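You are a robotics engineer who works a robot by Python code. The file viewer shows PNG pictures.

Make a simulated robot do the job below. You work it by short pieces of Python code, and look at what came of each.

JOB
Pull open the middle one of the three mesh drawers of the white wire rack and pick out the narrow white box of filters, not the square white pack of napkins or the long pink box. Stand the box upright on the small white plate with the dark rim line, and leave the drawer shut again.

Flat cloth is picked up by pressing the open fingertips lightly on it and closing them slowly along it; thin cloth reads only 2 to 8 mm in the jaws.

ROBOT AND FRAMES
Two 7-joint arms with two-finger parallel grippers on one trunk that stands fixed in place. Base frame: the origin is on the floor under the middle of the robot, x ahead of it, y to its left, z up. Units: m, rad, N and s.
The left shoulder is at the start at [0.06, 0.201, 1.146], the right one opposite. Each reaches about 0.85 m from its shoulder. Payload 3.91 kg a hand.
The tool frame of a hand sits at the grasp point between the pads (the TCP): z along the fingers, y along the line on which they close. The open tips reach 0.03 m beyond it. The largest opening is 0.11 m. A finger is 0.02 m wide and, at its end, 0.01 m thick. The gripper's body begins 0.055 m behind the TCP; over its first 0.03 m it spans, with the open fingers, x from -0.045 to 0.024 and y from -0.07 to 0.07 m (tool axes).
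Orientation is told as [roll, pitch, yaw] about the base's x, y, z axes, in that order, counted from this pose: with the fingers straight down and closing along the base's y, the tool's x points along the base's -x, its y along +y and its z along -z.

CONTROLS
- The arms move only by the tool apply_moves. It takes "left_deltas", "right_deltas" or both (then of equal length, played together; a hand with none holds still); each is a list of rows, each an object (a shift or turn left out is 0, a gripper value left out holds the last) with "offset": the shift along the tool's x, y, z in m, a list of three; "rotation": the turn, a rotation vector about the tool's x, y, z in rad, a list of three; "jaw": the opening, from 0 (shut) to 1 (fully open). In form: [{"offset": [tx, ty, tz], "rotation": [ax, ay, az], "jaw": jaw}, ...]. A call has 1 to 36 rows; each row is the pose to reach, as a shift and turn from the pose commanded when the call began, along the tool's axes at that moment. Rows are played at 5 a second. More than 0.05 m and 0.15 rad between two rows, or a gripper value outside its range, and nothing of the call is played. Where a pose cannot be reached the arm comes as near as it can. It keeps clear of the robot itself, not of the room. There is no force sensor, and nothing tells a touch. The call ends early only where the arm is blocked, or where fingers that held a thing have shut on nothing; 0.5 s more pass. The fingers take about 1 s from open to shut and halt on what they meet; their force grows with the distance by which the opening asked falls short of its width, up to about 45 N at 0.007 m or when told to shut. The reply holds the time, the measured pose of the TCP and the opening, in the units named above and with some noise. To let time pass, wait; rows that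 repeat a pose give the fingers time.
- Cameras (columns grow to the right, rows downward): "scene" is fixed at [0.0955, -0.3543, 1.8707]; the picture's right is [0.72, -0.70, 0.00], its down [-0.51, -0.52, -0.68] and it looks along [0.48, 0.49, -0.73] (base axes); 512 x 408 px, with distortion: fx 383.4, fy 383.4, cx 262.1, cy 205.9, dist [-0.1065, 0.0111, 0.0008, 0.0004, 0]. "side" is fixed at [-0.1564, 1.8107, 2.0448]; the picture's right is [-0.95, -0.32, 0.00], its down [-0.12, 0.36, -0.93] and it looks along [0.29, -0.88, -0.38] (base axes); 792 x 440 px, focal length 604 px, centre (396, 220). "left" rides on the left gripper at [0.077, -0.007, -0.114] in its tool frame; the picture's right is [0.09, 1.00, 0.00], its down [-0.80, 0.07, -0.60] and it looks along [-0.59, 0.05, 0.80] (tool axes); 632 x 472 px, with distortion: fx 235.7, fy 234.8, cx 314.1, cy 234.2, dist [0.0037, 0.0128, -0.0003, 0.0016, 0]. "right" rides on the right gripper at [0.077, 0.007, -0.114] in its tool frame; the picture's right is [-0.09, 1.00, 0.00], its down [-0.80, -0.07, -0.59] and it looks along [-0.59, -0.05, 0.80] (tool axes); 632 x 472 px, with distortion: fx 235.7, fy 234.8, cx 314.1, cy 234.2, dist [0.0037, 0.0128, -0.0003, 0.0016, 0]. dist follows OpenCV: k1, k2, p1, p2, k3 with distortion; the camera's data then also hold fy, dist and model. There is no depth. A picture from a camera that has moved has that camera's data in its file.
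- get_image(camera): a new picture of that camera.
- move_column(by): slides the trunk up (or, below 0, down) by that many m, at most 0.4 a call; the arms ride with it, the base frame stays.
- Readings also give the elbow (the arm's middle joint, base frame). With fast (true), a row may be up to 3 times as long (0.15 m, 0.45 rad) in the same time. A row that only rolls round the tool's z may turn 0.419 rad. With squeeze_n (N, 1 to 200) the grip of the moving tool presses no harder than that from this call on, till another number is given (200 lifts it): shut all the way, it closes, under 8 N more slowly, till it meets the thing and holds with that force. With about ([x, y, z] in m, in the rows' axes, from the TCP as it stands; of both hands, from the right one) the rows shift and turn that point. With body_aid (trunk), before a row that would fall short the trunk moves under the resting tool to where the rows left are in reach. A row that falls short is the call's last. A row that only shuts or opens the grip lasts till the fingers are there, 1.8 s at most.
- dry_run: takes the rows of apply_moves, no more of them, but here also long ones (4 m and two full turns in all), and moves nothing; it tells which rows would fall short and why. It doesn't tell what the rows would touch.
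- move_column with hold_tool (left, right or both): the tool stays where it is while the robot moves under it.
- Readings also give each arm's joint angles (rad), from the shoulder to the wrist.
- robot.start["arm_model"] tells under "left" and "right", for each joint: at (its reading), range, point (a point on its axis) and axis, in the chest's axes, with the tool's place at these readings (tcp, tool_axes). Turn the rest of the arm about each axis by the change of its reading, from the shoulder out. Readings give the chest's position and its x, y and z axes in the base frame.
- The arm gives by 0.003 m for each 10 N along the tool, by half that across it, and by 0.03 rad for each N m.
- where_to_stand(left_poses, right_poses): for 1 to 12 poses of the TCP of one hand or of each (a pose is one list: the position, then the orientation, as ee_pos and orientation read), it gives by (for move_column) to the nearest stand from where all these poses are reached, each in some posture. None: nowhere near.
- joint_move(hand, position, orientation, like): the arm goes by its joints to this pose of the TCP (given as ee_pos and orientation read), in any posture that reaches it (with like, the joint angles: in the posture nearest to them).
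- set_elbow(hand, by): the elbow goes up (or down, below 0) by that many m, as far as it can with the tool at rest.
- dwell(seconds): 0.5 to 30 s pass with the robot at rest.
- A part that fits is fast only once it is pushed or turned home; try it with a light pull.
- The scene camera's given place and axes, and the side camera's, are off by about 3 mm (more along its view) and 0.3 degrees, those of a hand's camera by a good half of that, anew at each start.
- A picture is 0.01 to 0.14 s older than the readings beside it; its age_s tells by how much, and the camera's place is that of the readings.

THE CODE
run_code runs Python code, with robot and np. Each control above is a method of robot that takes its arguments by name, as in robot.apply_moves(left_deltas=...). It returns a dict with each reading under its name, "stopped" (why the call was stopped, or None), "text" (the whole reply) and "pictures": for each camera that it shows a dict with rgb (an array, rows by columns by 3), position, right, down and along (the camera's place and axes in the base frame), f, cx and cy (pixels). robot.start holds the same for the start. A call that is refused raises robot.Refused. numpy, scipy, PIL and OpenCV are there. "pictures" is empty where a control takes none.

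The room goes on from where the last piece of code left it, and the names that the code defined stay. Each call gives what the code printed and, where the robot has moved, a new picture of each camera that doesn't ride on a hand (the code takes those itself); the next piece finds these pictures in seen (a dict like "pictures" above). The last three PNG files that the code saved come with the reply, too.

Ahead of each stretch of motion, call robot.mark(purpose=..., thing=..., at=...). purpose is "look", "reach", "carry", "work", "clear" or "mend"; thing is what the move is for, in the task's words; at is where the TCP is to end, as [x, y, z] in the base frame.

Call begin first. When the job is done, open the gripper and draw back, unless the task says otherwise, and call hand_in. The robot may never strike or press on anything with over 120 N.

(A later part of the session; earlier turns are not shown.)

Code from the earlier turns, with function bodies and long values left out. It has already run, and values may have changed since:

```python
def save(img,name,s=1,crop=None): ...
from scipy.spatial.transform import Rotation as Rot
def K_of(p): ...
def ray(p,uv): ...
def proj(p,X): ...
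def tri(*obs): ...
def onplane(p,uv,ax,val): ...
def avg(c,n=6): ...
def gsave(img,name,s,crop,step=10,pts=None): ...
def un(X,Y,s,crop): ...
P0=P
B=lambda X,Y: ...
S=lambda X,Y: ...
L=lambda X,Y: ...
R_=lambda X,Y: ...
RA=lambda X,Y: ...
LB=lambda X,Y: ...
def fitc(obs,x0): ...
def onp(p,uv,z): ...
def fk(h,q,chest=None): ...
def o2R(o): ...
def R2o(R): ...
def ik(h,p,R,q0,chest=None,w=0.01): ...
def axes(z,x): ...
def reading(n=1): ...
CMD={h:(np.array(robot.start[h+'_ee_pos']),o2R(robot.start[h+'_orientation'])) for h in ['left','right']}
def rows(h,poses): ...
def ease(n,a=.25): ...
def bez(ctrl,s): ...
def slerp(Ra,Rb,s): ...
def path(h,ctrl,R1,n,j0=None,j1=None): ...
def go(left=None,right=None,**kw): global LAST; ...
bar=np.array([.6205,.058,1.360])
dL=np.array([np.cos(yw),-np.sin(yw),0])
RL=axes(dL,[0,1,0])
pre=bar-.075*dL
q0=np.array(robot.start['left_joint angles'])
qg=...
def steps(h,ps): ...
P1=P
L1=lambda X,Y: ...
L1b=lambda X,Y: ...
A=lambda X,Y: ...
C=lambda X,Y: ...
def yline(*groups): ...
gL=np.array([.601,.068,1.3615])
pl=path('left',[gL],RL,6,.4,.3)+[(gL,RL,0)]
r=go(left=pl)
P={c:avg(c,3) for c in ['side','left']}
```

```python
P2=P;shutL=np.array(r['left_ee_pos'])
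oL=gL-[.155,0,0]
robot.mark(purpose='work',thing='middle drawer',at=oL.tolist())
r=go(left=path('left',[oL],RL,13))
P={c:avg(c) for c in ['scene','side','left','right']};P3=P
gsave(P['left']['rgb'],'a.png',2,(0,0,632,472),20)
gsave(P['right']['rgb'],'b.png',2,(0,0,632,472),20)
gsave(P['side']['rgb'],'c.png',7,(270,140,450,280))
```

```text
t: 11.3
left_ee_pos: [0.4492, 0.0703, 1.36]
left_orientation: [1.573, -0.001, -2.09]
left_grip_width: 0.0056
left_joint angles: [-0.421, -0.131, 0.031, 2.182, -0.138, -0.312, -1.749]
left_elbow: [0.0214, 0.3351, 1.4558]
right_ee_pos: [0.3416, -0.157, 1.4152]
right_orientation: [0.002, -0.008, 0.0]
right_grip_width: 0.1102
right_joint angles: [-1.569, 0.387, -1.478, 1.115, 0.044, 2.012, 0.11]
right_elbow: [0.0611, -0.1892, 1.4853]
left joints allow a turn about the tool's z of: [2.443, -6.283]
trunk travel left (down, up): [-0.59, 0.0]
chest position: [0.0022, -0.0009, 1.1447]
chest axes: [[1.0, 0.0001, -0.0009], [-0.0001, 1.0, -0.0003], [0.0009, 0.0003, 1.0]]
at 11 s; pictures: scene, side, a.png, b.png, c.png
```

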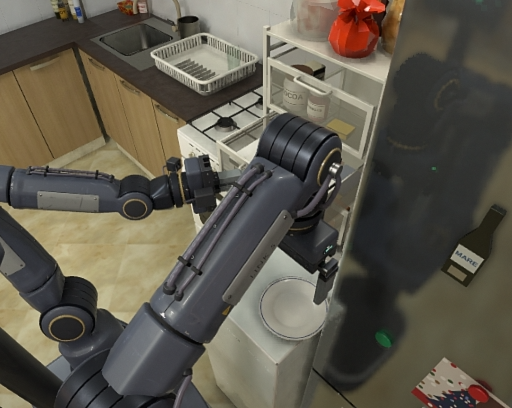

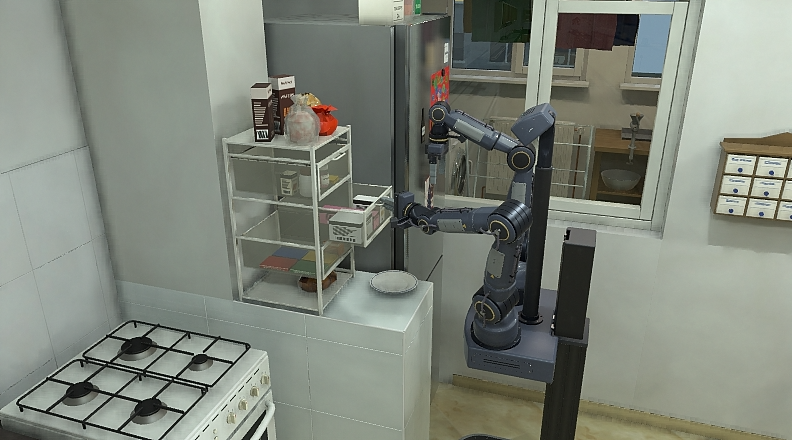

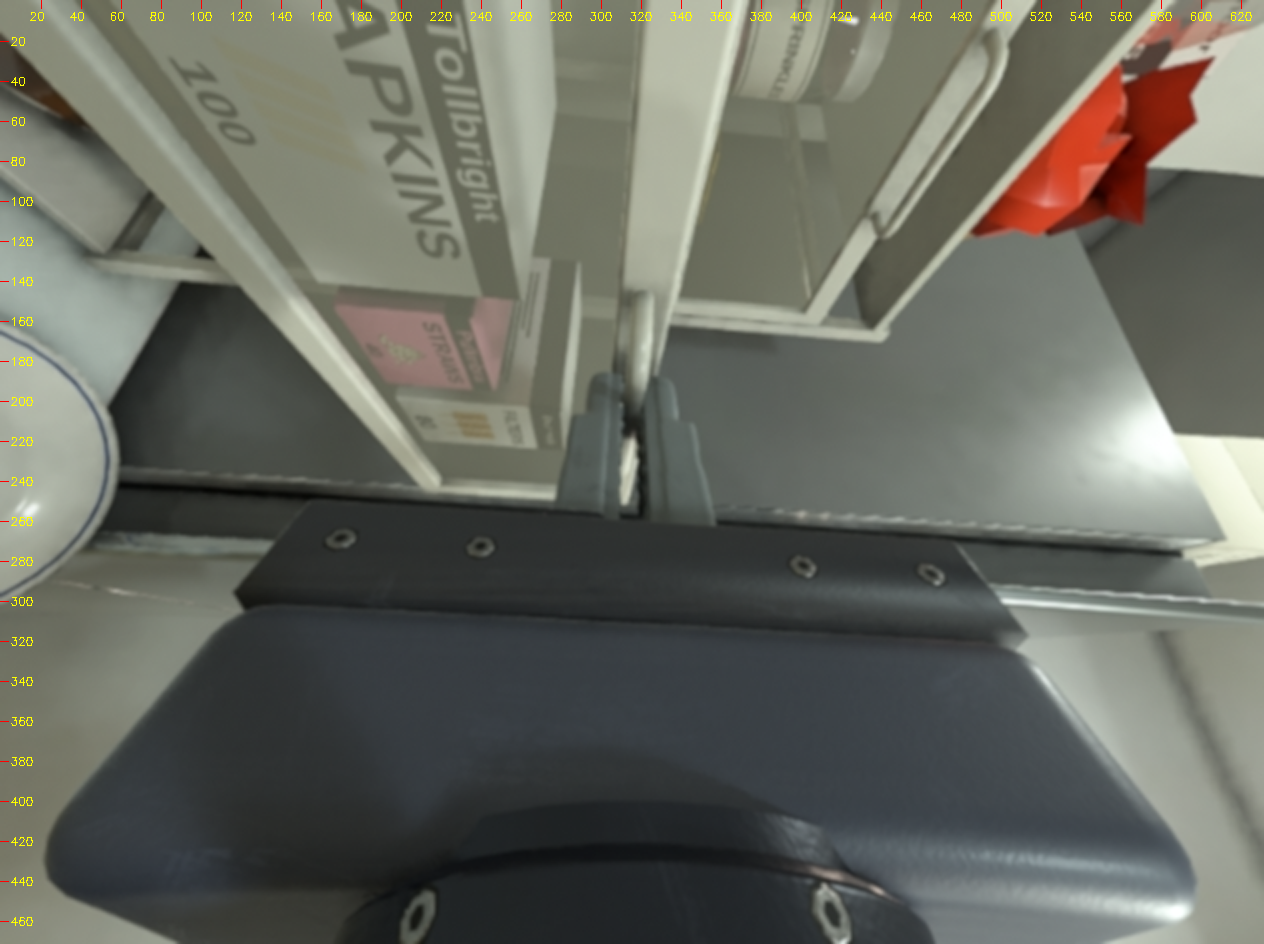

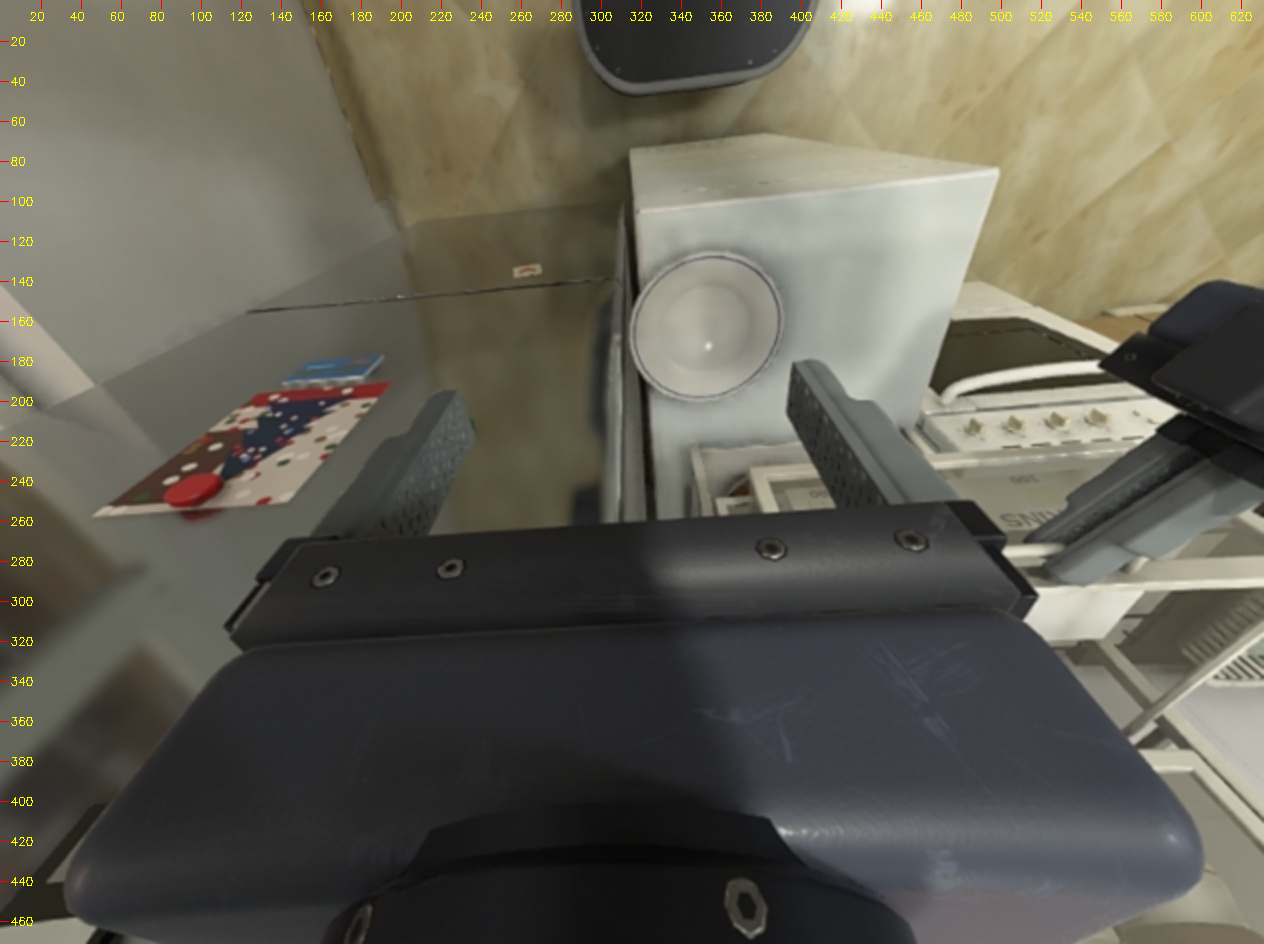

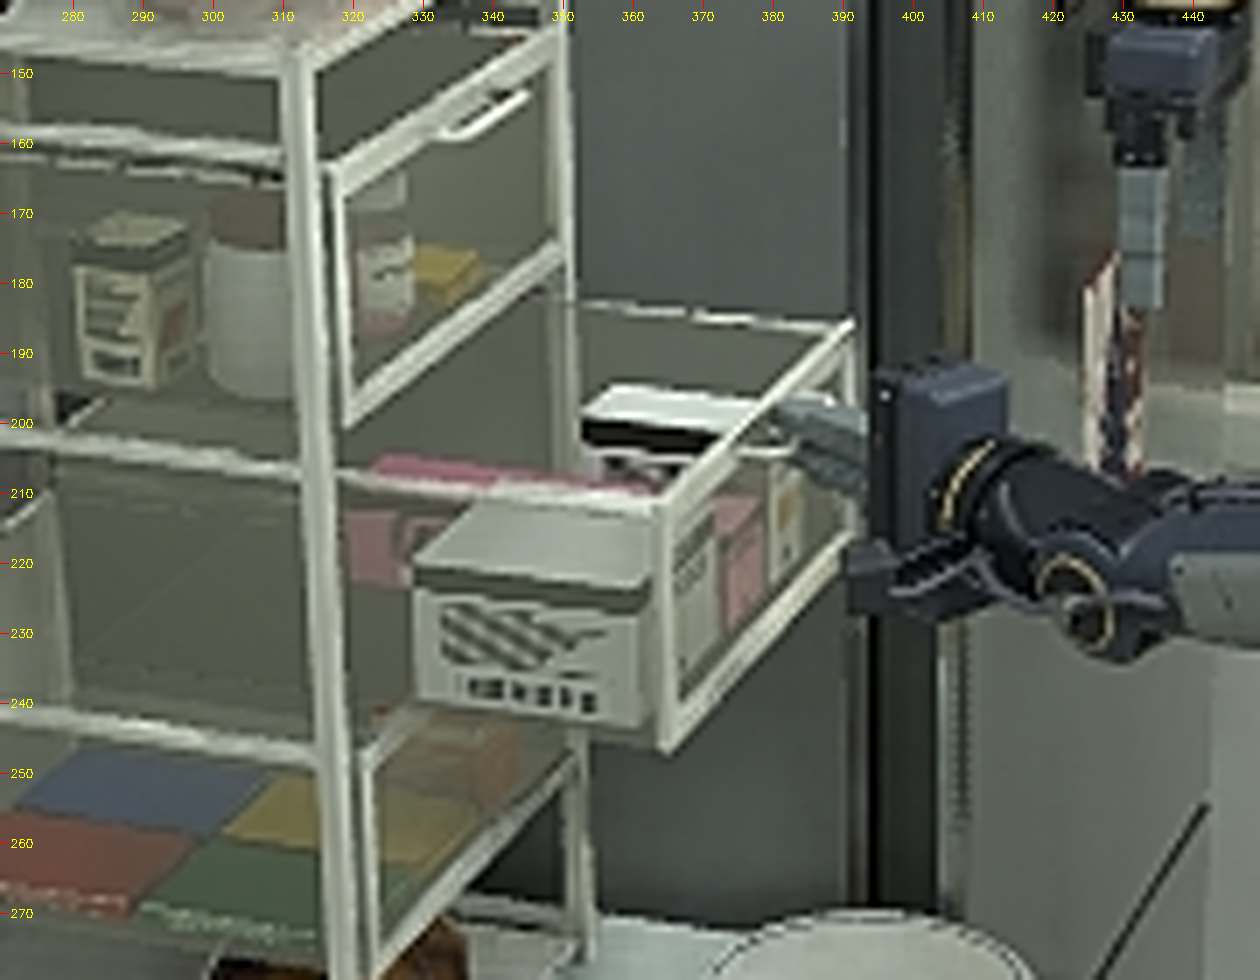

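```python
L3=lambda X,Y:(P3['left'],un(X,Y,2,(0,0)))
C3=lambda X,Y:(P3['side'],un(X,Y,7,(270,140)))
R3=lambda X,Y:(P3['right'],un(X,Y,2,(0,0)))
print('box back top left',tri(L3(580,263),C3(581,415)))
print('box back top right',onplane(*C3(612,385),2,1.333))
print('drawer front bottom right',tri(R3(751,468),C3(853,548)))
print('left gripper body corner',tri(R3(1098,365),C3(890,366)))
print('side rim',onplane(*C3(600,305),1,-.073),onplane(*C3(820,327),1,-.073),onplane(*C3(852,320),1,-.075))
print('fridge edge',[onplane(*L3(X,Y),1,-.165) for X,Y in [(800,518),(1100,608),(1100,635)]],onplane(*C3(868,200),1,-.165),onplane(*C3(950,200),1,-.165))
th=np.radians(20);dR=np.array([np.sin(th),0,-np.cos(th)]);RR=axes(dR,[-1,0,0])
q=np.array(r['right_joint angles'])
hov=np.array([.53,-.03,1.425])
pr=path('right',[[.39,-.05,1.45],[.48,-.03,1.45],hov],RR,12,1,.65)
way=[hov,[.555,-.03,1.335],[.555,-.03,1.40],[.55,-.035,1.48],[.48,-.05,1.48],[.40,-.07,1.47],[.39,-.07,1.40],[.39,-.07,1.33],[.39,-.07,1.26],[.39,-.07,1.2],[.40,-.07,1.15],[.44,-.075,1.11],[.475,-.075,1.1],[.475,-.075,1.07]]
full=pr+[(np.array(w),RR,None) for w in way]
for p,R,j in full:
    q,e=ik('right',p,R,q);_,_,pts=fk('right',q);print(p.round(3),q.round(2),round(e,4),pts[3].round(2),pts[5].round(2))
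print(robot.dry_run(right_deltas=rows('right',full))['text'])
```

```text
box back top left (array([ 0.6088, -0.011 ,  1.3285]), [0.0035, 0.0035])
box back top right [ 0.604 -0.036  1.333]
drawer front bottom right (array([ 0.4884, -0.0748,  1.2435]), [0.0023, 0.0023])
left gripper body corner (array([0.3985, 0.0387, 1.3666]), [0.0398, 0.0398])
side rim [ 0.6247 -0.073   1.3611] [ 0.5067 -0.073   1.3621] [ 0.4905 -0.075   1.3669]
fridge edge [array([ 0.5125, -0.165 ,  1.5165]), array([ 0.4557, -0.165 ,  1.7468]), array([ 0.4353, -0.165 ,  1.7389])] [ 0.5125 -0.165   1.4005] [ 0.4683 -0.165   1.4049]
[ 0.344 -0.151  1.417] [-1.57  0.37 -1.42  1.12  0.02  2.    0.15] 0.0039 [ 0.06 -0.2   1.48] [ 0.34 -0.15  1.62]
[ 0.353 -0.135  1.422] [-1.5   0.39 -1.33  1.07  0.03  2.    0.19] 0.0041 [ 0.07 -0.19  1.48] [ 0.34 -0.14  1.62]
[ 0.369 -0.11   1.43 ] [-1.39  0.43 -1.2   0.98  0.05  2.    0.23] 0.0042 [ 0.09 -0.18  1.48] [ 0.35 -0.11  1.63]
[ 0.39  -0.087  1.436] [-1.27  0.49 -1.07  0.87  0.07  2.    0.27] 0.0042 [ 0.11 -0.16  1.48] [ 0.37 -0.09  1.64]
[ 0.412 -0.068  1.441] [-1.16  0.55 -0.96  0.75  0.07  2.    0.29] 0.004 [ 0.13 -0.15  1.47] [ 0.38 -0.07  1.64]
[ 0.435 -0.053  1.443] [-1.07  0.61 -0.88  0.64  0.08  2.    0.31] 0.0036 [ 0.15 -0.14  1.46] [ 0.4  -0.05  1.64]
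[ 0.458 -0.043  1.442] [-0.98  0.67 -0.83  0.53  0.09  2.    0.31] 0.0028 [ 0.18 -0.13  1.45] [ 0.41 -0.04  1.64]
[ 0.481 -0.036  1.44 ] [-0.91  0.73 -0.79  0.42  0.1   2.    0.31] 0.0015 [ 0.2  -0.12  1.44] [ 0.43 -0.04  1.64]
[ 0.502 -0.032  1.435] [-0.85  0.78 -0.78  0.33  0.12  1.99  0.3 ] 0.0003 [ 0.22 -0.12  1.43] [ 0.44 -0.03  1.63]
[ 0.518 -0.03   1.43 ] [-0.82  0.81 -0.78  0.3   0.13  1.95  0.29] 0.0001 [ 0.23 -0.11  1.43] [ 0.45 -0.03  1.62]
[ 0.527 -0.03   1.426] [-0.82  0.82 -0.78  0.31  0.13  1.92  0.29] 0.0 [ 0.23 -0.11  1.42] [ 0.46 -0.03  1.62]
[ 0.53  -0.03   1.425] [-0.82  0.82 -0.78  0.32  0.13  1.91  0.29] 0.0 [ 0.23 -0.11  1.42] [ 0.46 -0.03  1.62]
[ 0.53  -0.03   1.425] [-0.82  0.82 -0.78  0.32  0.13  1.91  0.29] 0.0 [ 0.23 -0.11  1.42] [ 0.46 -0.03  1.62]
[ 0.555 -0.03   1.335] [-0.93  0.74 -0.8   0.81  0.08  1.52  0.28] 0.0008 [ 0.2  -0.12  1.44] [ 0.49 -0.03  1.53]
[ 0.555 -0.03   1.4  ] [-0.79  0.83 -0.77  0.38  0.13  1.82  0.28] 0.0014 [ 0.24 -0.11  1.42] [ 0.48 -0.03  1.59]
[ 0.55  -0.035  1.48 ] [-0.72  0.85 -0.73  0.08  0.13  2.    0.28] 0.0384 [ 0.25 -0.12  1.41] [ 0.45 -0.05  1.64]
[ 0.48 -0.05  1.48] [-0.9   0.7  -0.76  0.33  0.03  2.    0.29] 0.0086 [ 0.2  -0.13  1.45] [ 0.4  -0.05  1.67]
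[ 0.4  -0.07  1.47] [-1.25  0.43 -0.79  0.8  -0.18  1.88  0.39] 0.0009 [ 0.11 -0.18  1.48] [ 0.33 -0.07  1.66]
[ 0.39 -0.07  1.4 ] [-1.39  0.27 -0.78  1.21 -0.29  1.64  0.54] 0.0005 [ 0.08 -0.23  1.48] [ 0.32 -0.07  1.59]
[ 0.39 -0.07  1.33] [-1.43  0.2  -0.79  1.5  -0.34  1.43  0.63] 0.0003 [ 0.07 -0.25  1.48] [ 0.32 -0.07  1.52]
[ 0.39 -0.07  1.26] [-1.42  0.19 -0.8   1.73 -0.37  1.21  0.69] 0.0002 [ 0.07 -0.26  1.48] [ 0.32 -0.07  1.45]
[ 0.39 -0.07  1.2 ] [-1.38  0.23 -0.81  1.89 -0.37  1.01  0.72] 0.0002 [ 0.08 -0.24  1.48] [ 0.32 -0.07  1.39]
[ 0.4  -0.07  1.15] [-1.29  0.33 -0.79  1.97 -0.33  0.82  0.69] 0.0001 [ 0.09 -0.21  1.48] [ 0.33 -0.07  1.34]
[ 0.44  -0.075  1.11 ] [-1.09  0.47 -0.72  1.94 -0.25  0.68  0.57] 0.0002 [ 0.13 -0.18  1.47] [ 0.37 -0.07  1.3 ]
[ 0.475 -0.075  1.1  ] [-0.97  0.55 -0.67  1.84 -0.19  0.66  0.49] 0.0002 [ 0.16 -0.16  1.47] [ 0.4  -0.07  1.29]
[ 0.475 -0.075  1.07 ] [-0.93  0.6  -0.65  1.88 -0.18  0.57  0.49] 0.0001 [ 0.18 -0.15  1.46] [ 0.4  -0.07  1.26]
right hand would fall short: row 16, 17 (row 16: joint 4, 6 at its end (1 is at the shoulder); short by 0.059 m and 0.0 rad; another posture of the arm reaches the last pose; with body_aid the robot looks for a place from which the rows are in reach)
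at 11 s; pictures: scene, side
```

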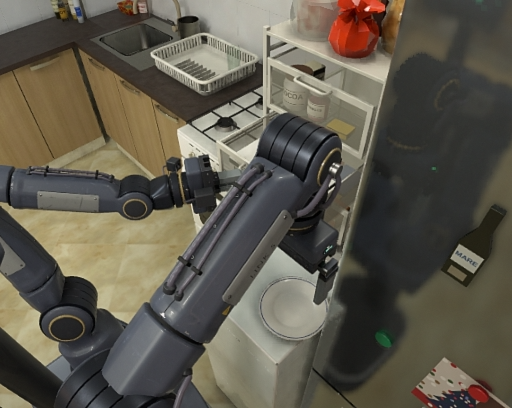

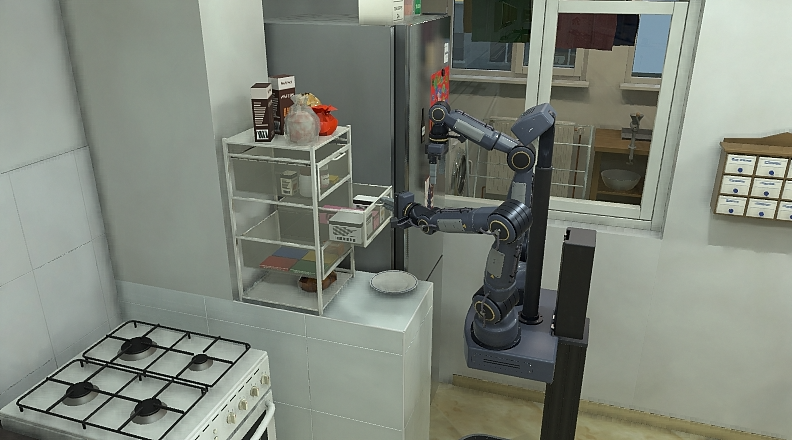

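```python
def RT(deg):
    t=np.radians(deg);return axes([np.sin(t),0,-np.cos(t)],[-1,0,0])
RR=RT(24)
CMD['right']=(np.array(r['right_ee_pos']),o2R([0.003,-0.009,0]))
hov=np.array([.522,-.03,1.412])
pr=path('right',[[.42,-.06,1.425],[.49,-.03,1.435],hov],RR,13,1,.6)
print(steps('right',pr))
d=robot.dry_run(right_deltas=rows('right',pr))['text'];print(d)
if 'every row is in reach' in d:
    robot.mark(purpose='reach',thing='narrow white box of filters',at=[.553,-.03,1.334])
    r=go(right=pr)
    P={c:avg(c) for c in ['scene','side','left','right']};P4=P
    gsave(P['left']['rgb'],'a.png',2,(0,0,632,472),20)
    gsave(P['right']['rgb'],'b.png',2,(0,0,632,472),20)
    gsave(P['side']['rgb'],'c.png',6,(270,90,470,280))
```

```text
(np.float64(0.0316989659056087), 0.04203998410751314)
every row is in reach
t: 14.8
left_ee_pos: [0.448, 0.0699, 1.3588]
left_orientation: [1.571, 0.001, -2.092]
left_grip_width: 0.0056
left_joint angles: [-0.422, -0.133, 0.03, 2.183, -0.143, -0.312, -1.745]
left_elbow: [0.0211, 0.3282, 1.4563]
right_ee_pos: [0.5214, -0.0293, 1.4122]
right_orientation: [0.0, -0.421, -0.004]
right_grip_width: 0.0659
right_joint angles: [-1.082, 0.787, -1.25, 0.668, 0.368, 1.686, 0.18]
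right_elbow: [0.175, -0.0852, 1.4448]
right joints allow a turn about the tool's z of: [2.967, -3.316]
trunk travel left (down, up): [-0.59, 0.0]
chest position: [0.0023, -0.0005, 1.145]
chest axes: [[1.0, 0.0, -0.001], [0.0, 1.0, -0.0006], [0.001, 0.0006, 1.0]]
at 15 s; pictures: scene, side, a.png, b.png, c.png
```

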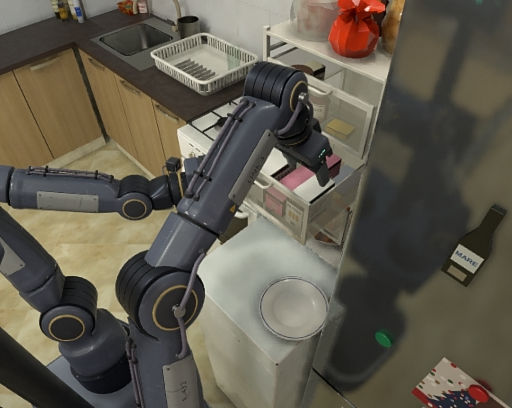

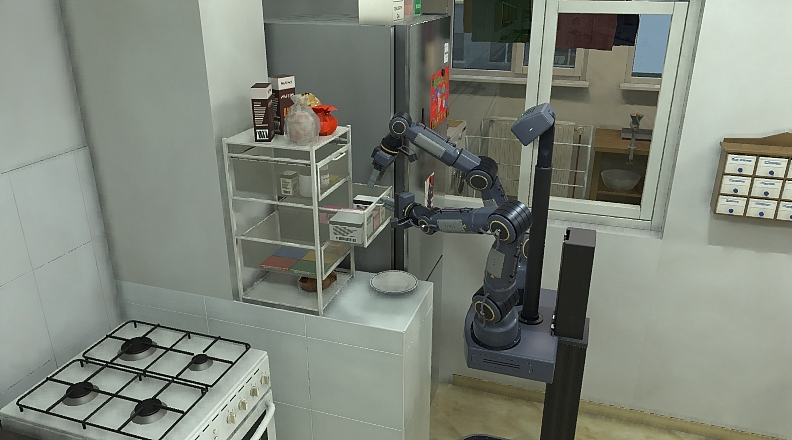

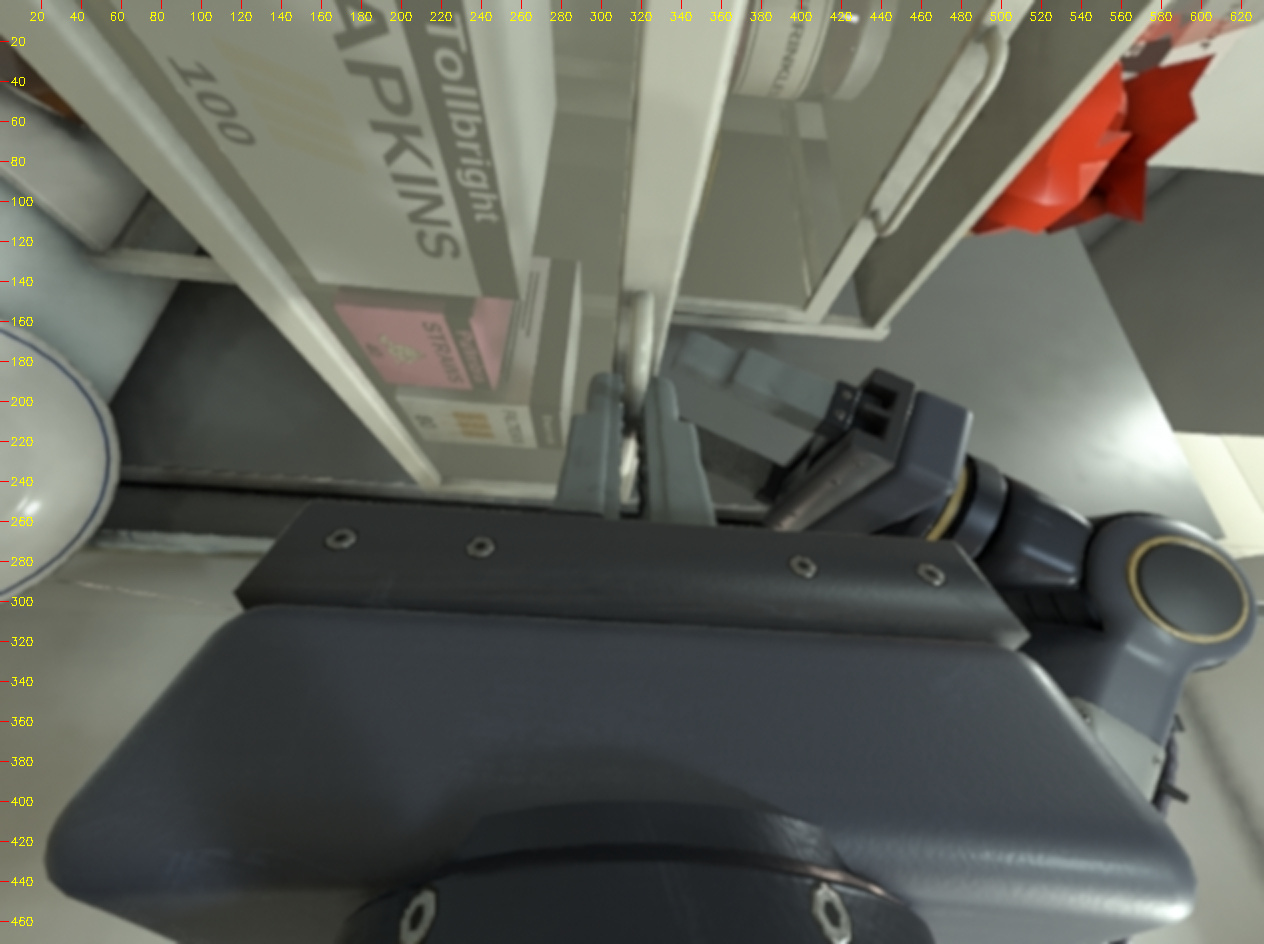

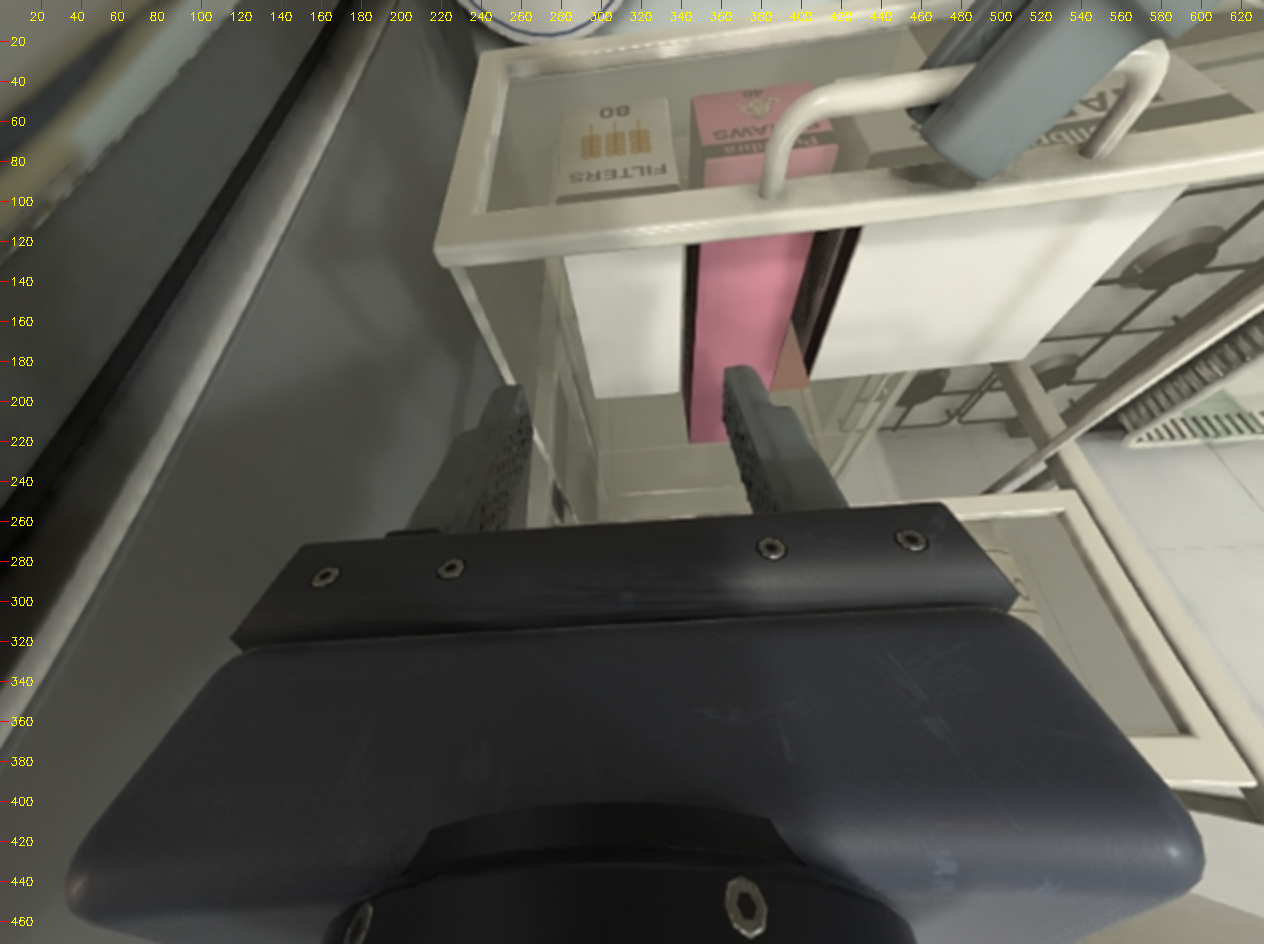

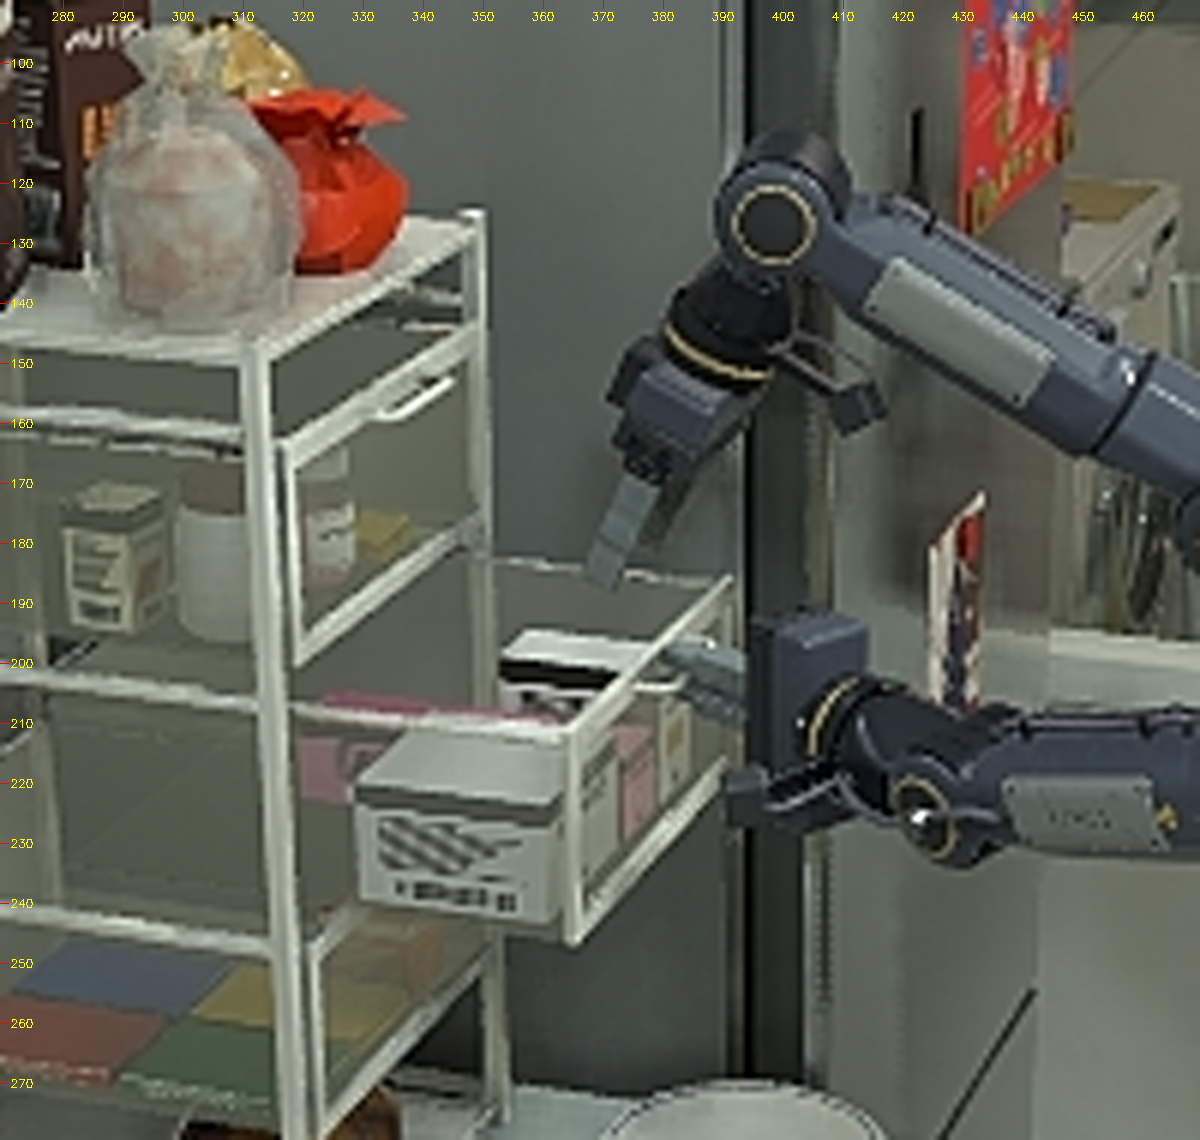

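```python
R4=lambda X,Y:(P4['right'],un(X,Y,2,(0,0)))
L4=lambda X,Y:(P4['left'],un(X,Y,2,(0,0)))
print('back top left',tri(R4(682,392),L4(580,263)),tri(R4(682,392),L4(580,263),C3(581,415)))
print('back top right',tri(R4(596,398),C3(612,385)))
print('front bottom left',tri(R4(667,98),L4(395,394)))
print('band low left',tri(R4(680,189),L4(530,404)),'right',tri(R4(556,197),L4(536,446)))
print('pink front top right',tri(R4(706,159),L4(498,389)),'left',tri(R4(836,145),L4(470,317)))
print('rim corner',onplane(*R4(437,246),2,1.37),onplane(*R4(442,266),2,1.37),'side rim',onplane(*R4(465,290),2,1.363),onplane(*R4(505,380),2,1.363))
for z in [1.33,1.334]: print(z,[onplane(*R4(*XY),2,z) for XY in [(682,392),(596,398),(564,258),(685,246)]])
gsave(P4['right']['rgb'],'a.png',6,(230,30,430,230))
gsave(P4['left']['rgb'],'b.png',8,(160,110,310,250))
gsave(P4['scene']['rgb'],'c.png',8,(240,130,370,260))
```

```text
back top left (array([ 0.5983, -0.0045,  1.3315]), [0.0002, 0.0002]) (array([ 0.6041, -0.005 ,  1.329 ]), [0.0017, 0.0042, 0.0039])
back top right (array([ 0.6087, -0.0505,  1.3257]), [0.0022, 0.0022])
front bottom left (array([ 0.5035, -0.0049,  1.2518]), [0.0008, 0.0008])
band low left (array([ 0.5042, -0.005 ,  1.3152]), [0.0005, 0.0005]) right (array([ 0.5034, -0.0496,  1.3136]), [0.0006, 0.0006])
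pink front top right (array([0.5033, 0.0061, 1.3016]), [0.0014, 0.0014]) left (array([0.5042, 0.053 , 1.2998]), [0.0009, 0.0009])
rim corner [ 0.4799 -0.0743  1.37  ] [ 0.4858 -0.0755  1.37  ] side rim [ 0.4997 -0.0755  1.363 ] [ 0.5423 -0.0765  1.363 ]
1.33 [array([ 0.6005, -0.0042,  1.33  ]), array([ 0.5997, -0.0492,  1.33  ]), array([ 0.5158, -0.049 ,  1.33  ]), array([ 0.5158, -0.0045,  1.33  ])]
1.334 [array([ 0.5954, -0.0047,  1.334 ]), array([ 0.5946, -0.0485,  1.334 ]), array([ 0.513 , -0.0483,  1.334 ]), array([ 0.513 , -0.0049,  1.334 ])]
at 15 s; pictures: a.png, b.png, c.png
```

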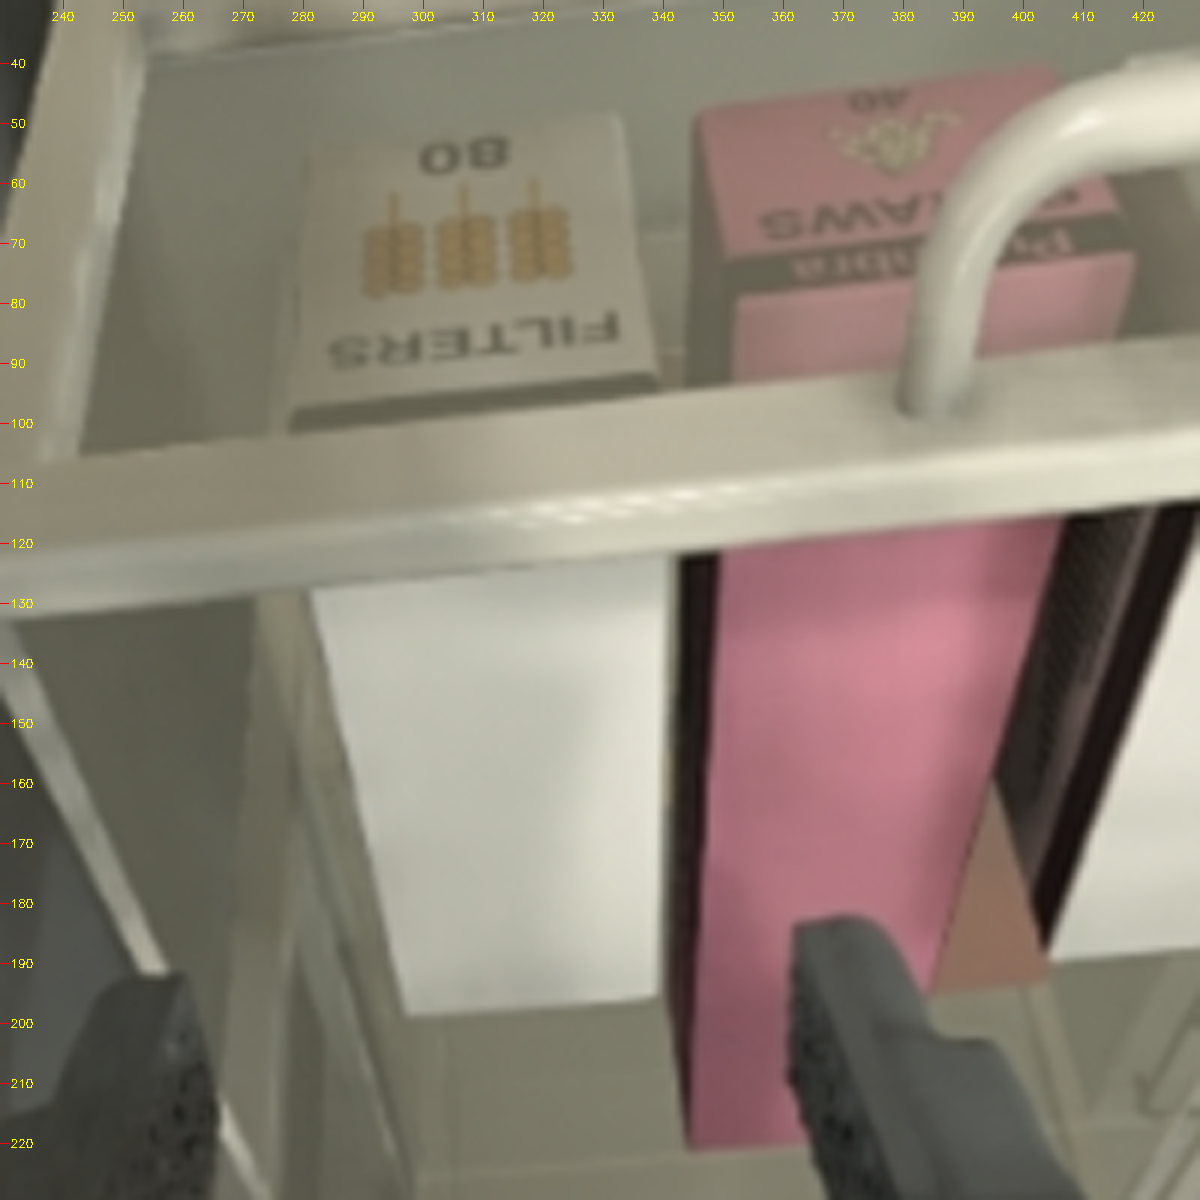

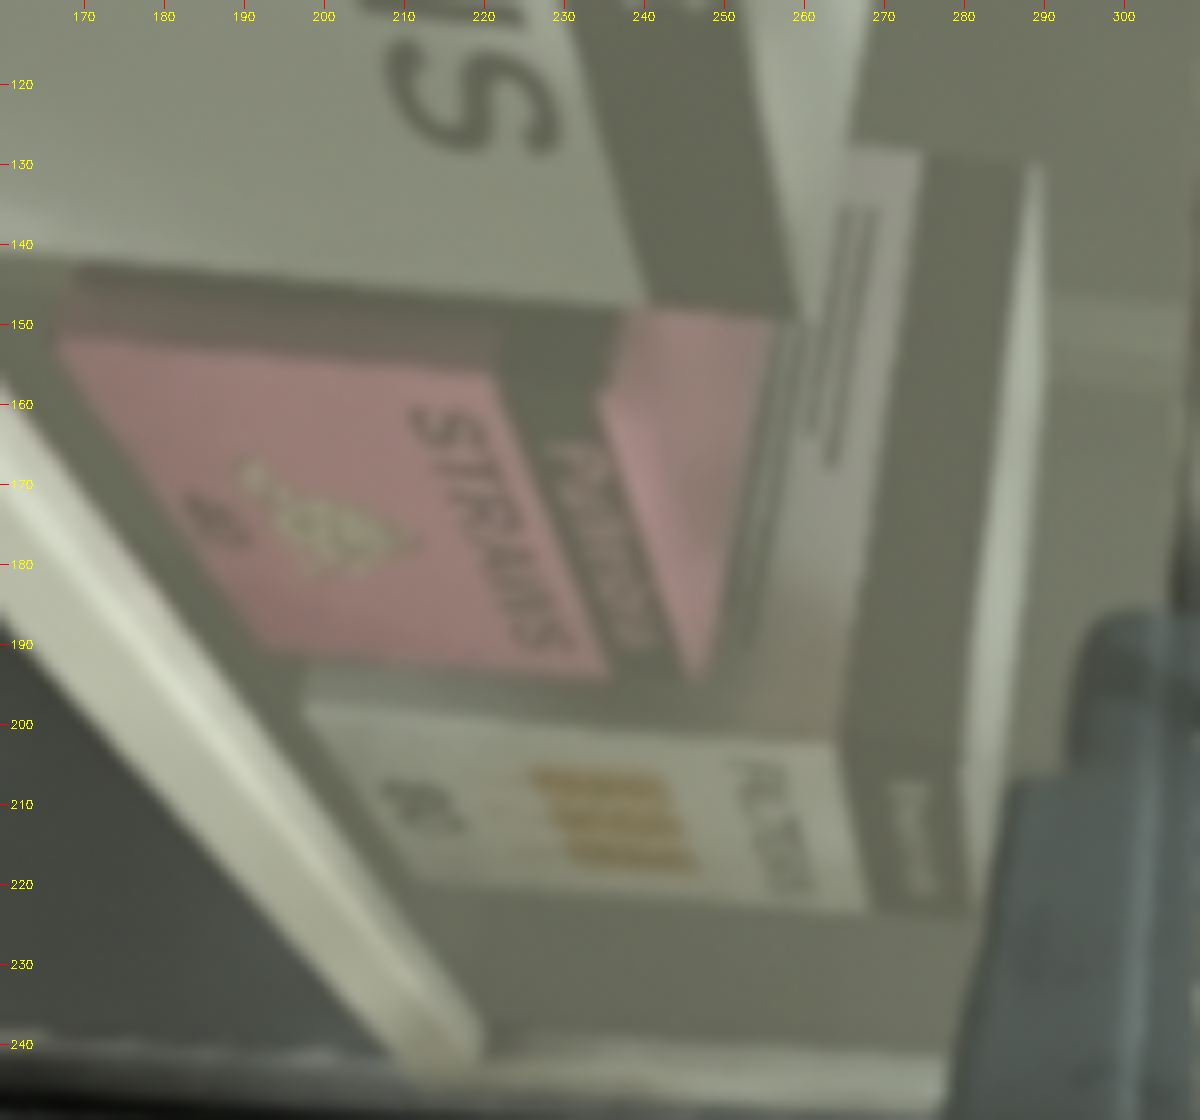

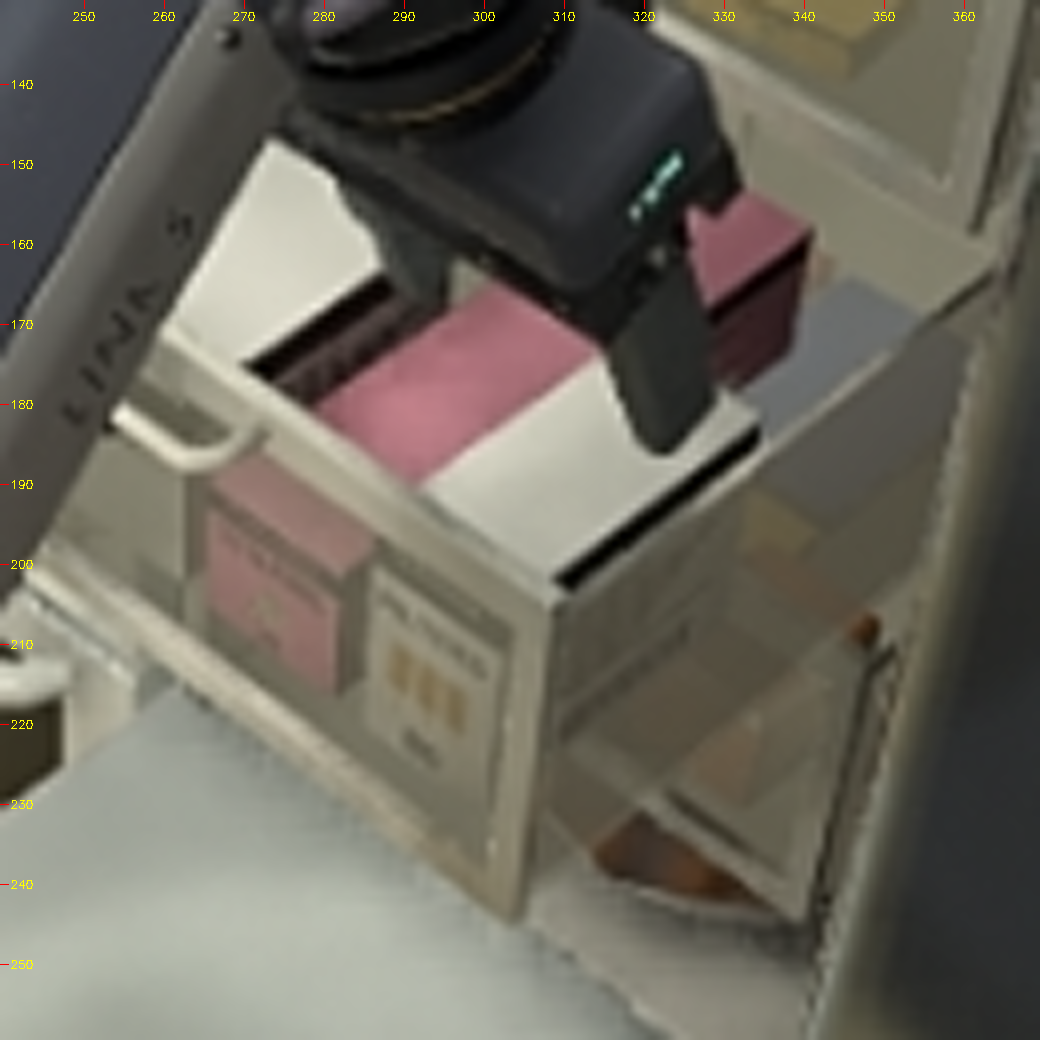

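```python
gR=np.array([.546,-.0273,1.335])
robot.mark(purpose='reach',thing='narrow white box of filters',at=gR.tolist())
pr=[(p,R,.52) for p,R,_ in path('right',[[.532,-.0273,1.385],gR],RR,8)]+[(gR,RR,0)]
r=go(right=pr,squeeze_n=15)
P={c:avg(c,4) for c in ['scene','side','left','right']};P5=P
gsave(P['left']['rgb'],'a.png',4,(140,90,460,300),20)
gsave(P['right']['rgb'],'b.png',2,(0,0,632,472),20)
gsave(P['scene']['rgb'],'c.png',8,(240,130,370,260))
```

```text
t: 18.3
left_ee_pos: [0.4481, 0.0699, 1.3588]
left_orientation: [1.571, -0.001, -2.092]
left_grip_width: 0.0056
left_joint angles: [-0.421, -0.133, 0.031, 2.183, -0.14, -0.312, -1.747]
left_elbow: [0.0211, 0.3282, 1.4563]
right_ee_pos: [0.5453, -0.0292, 1.3344]
right_orientation: [0.001, -0.419, -0.003]
right_grip_width: 0.0446
right_joint angles: [-1.138, 0.806, -1.227, 0.963, 0.351, 1.419, 0.15]
right_elbow: [0.163, -0.0757, 1.4433]
right joints allow a turn about the tool's z of: [3.142, -3.491]
trunk travel left (down, up): [-0.59, 0.0]
chest position: [0.0024, -0.0005, 1.145]
chest axes: [[1.0, 0.0, -0.0011], [0.0, 1.0, -0.0006], [0.0011, 0.0006, 1.0]]
at 18 s; pictures: scene, side, a.png, b.png, c.png
```

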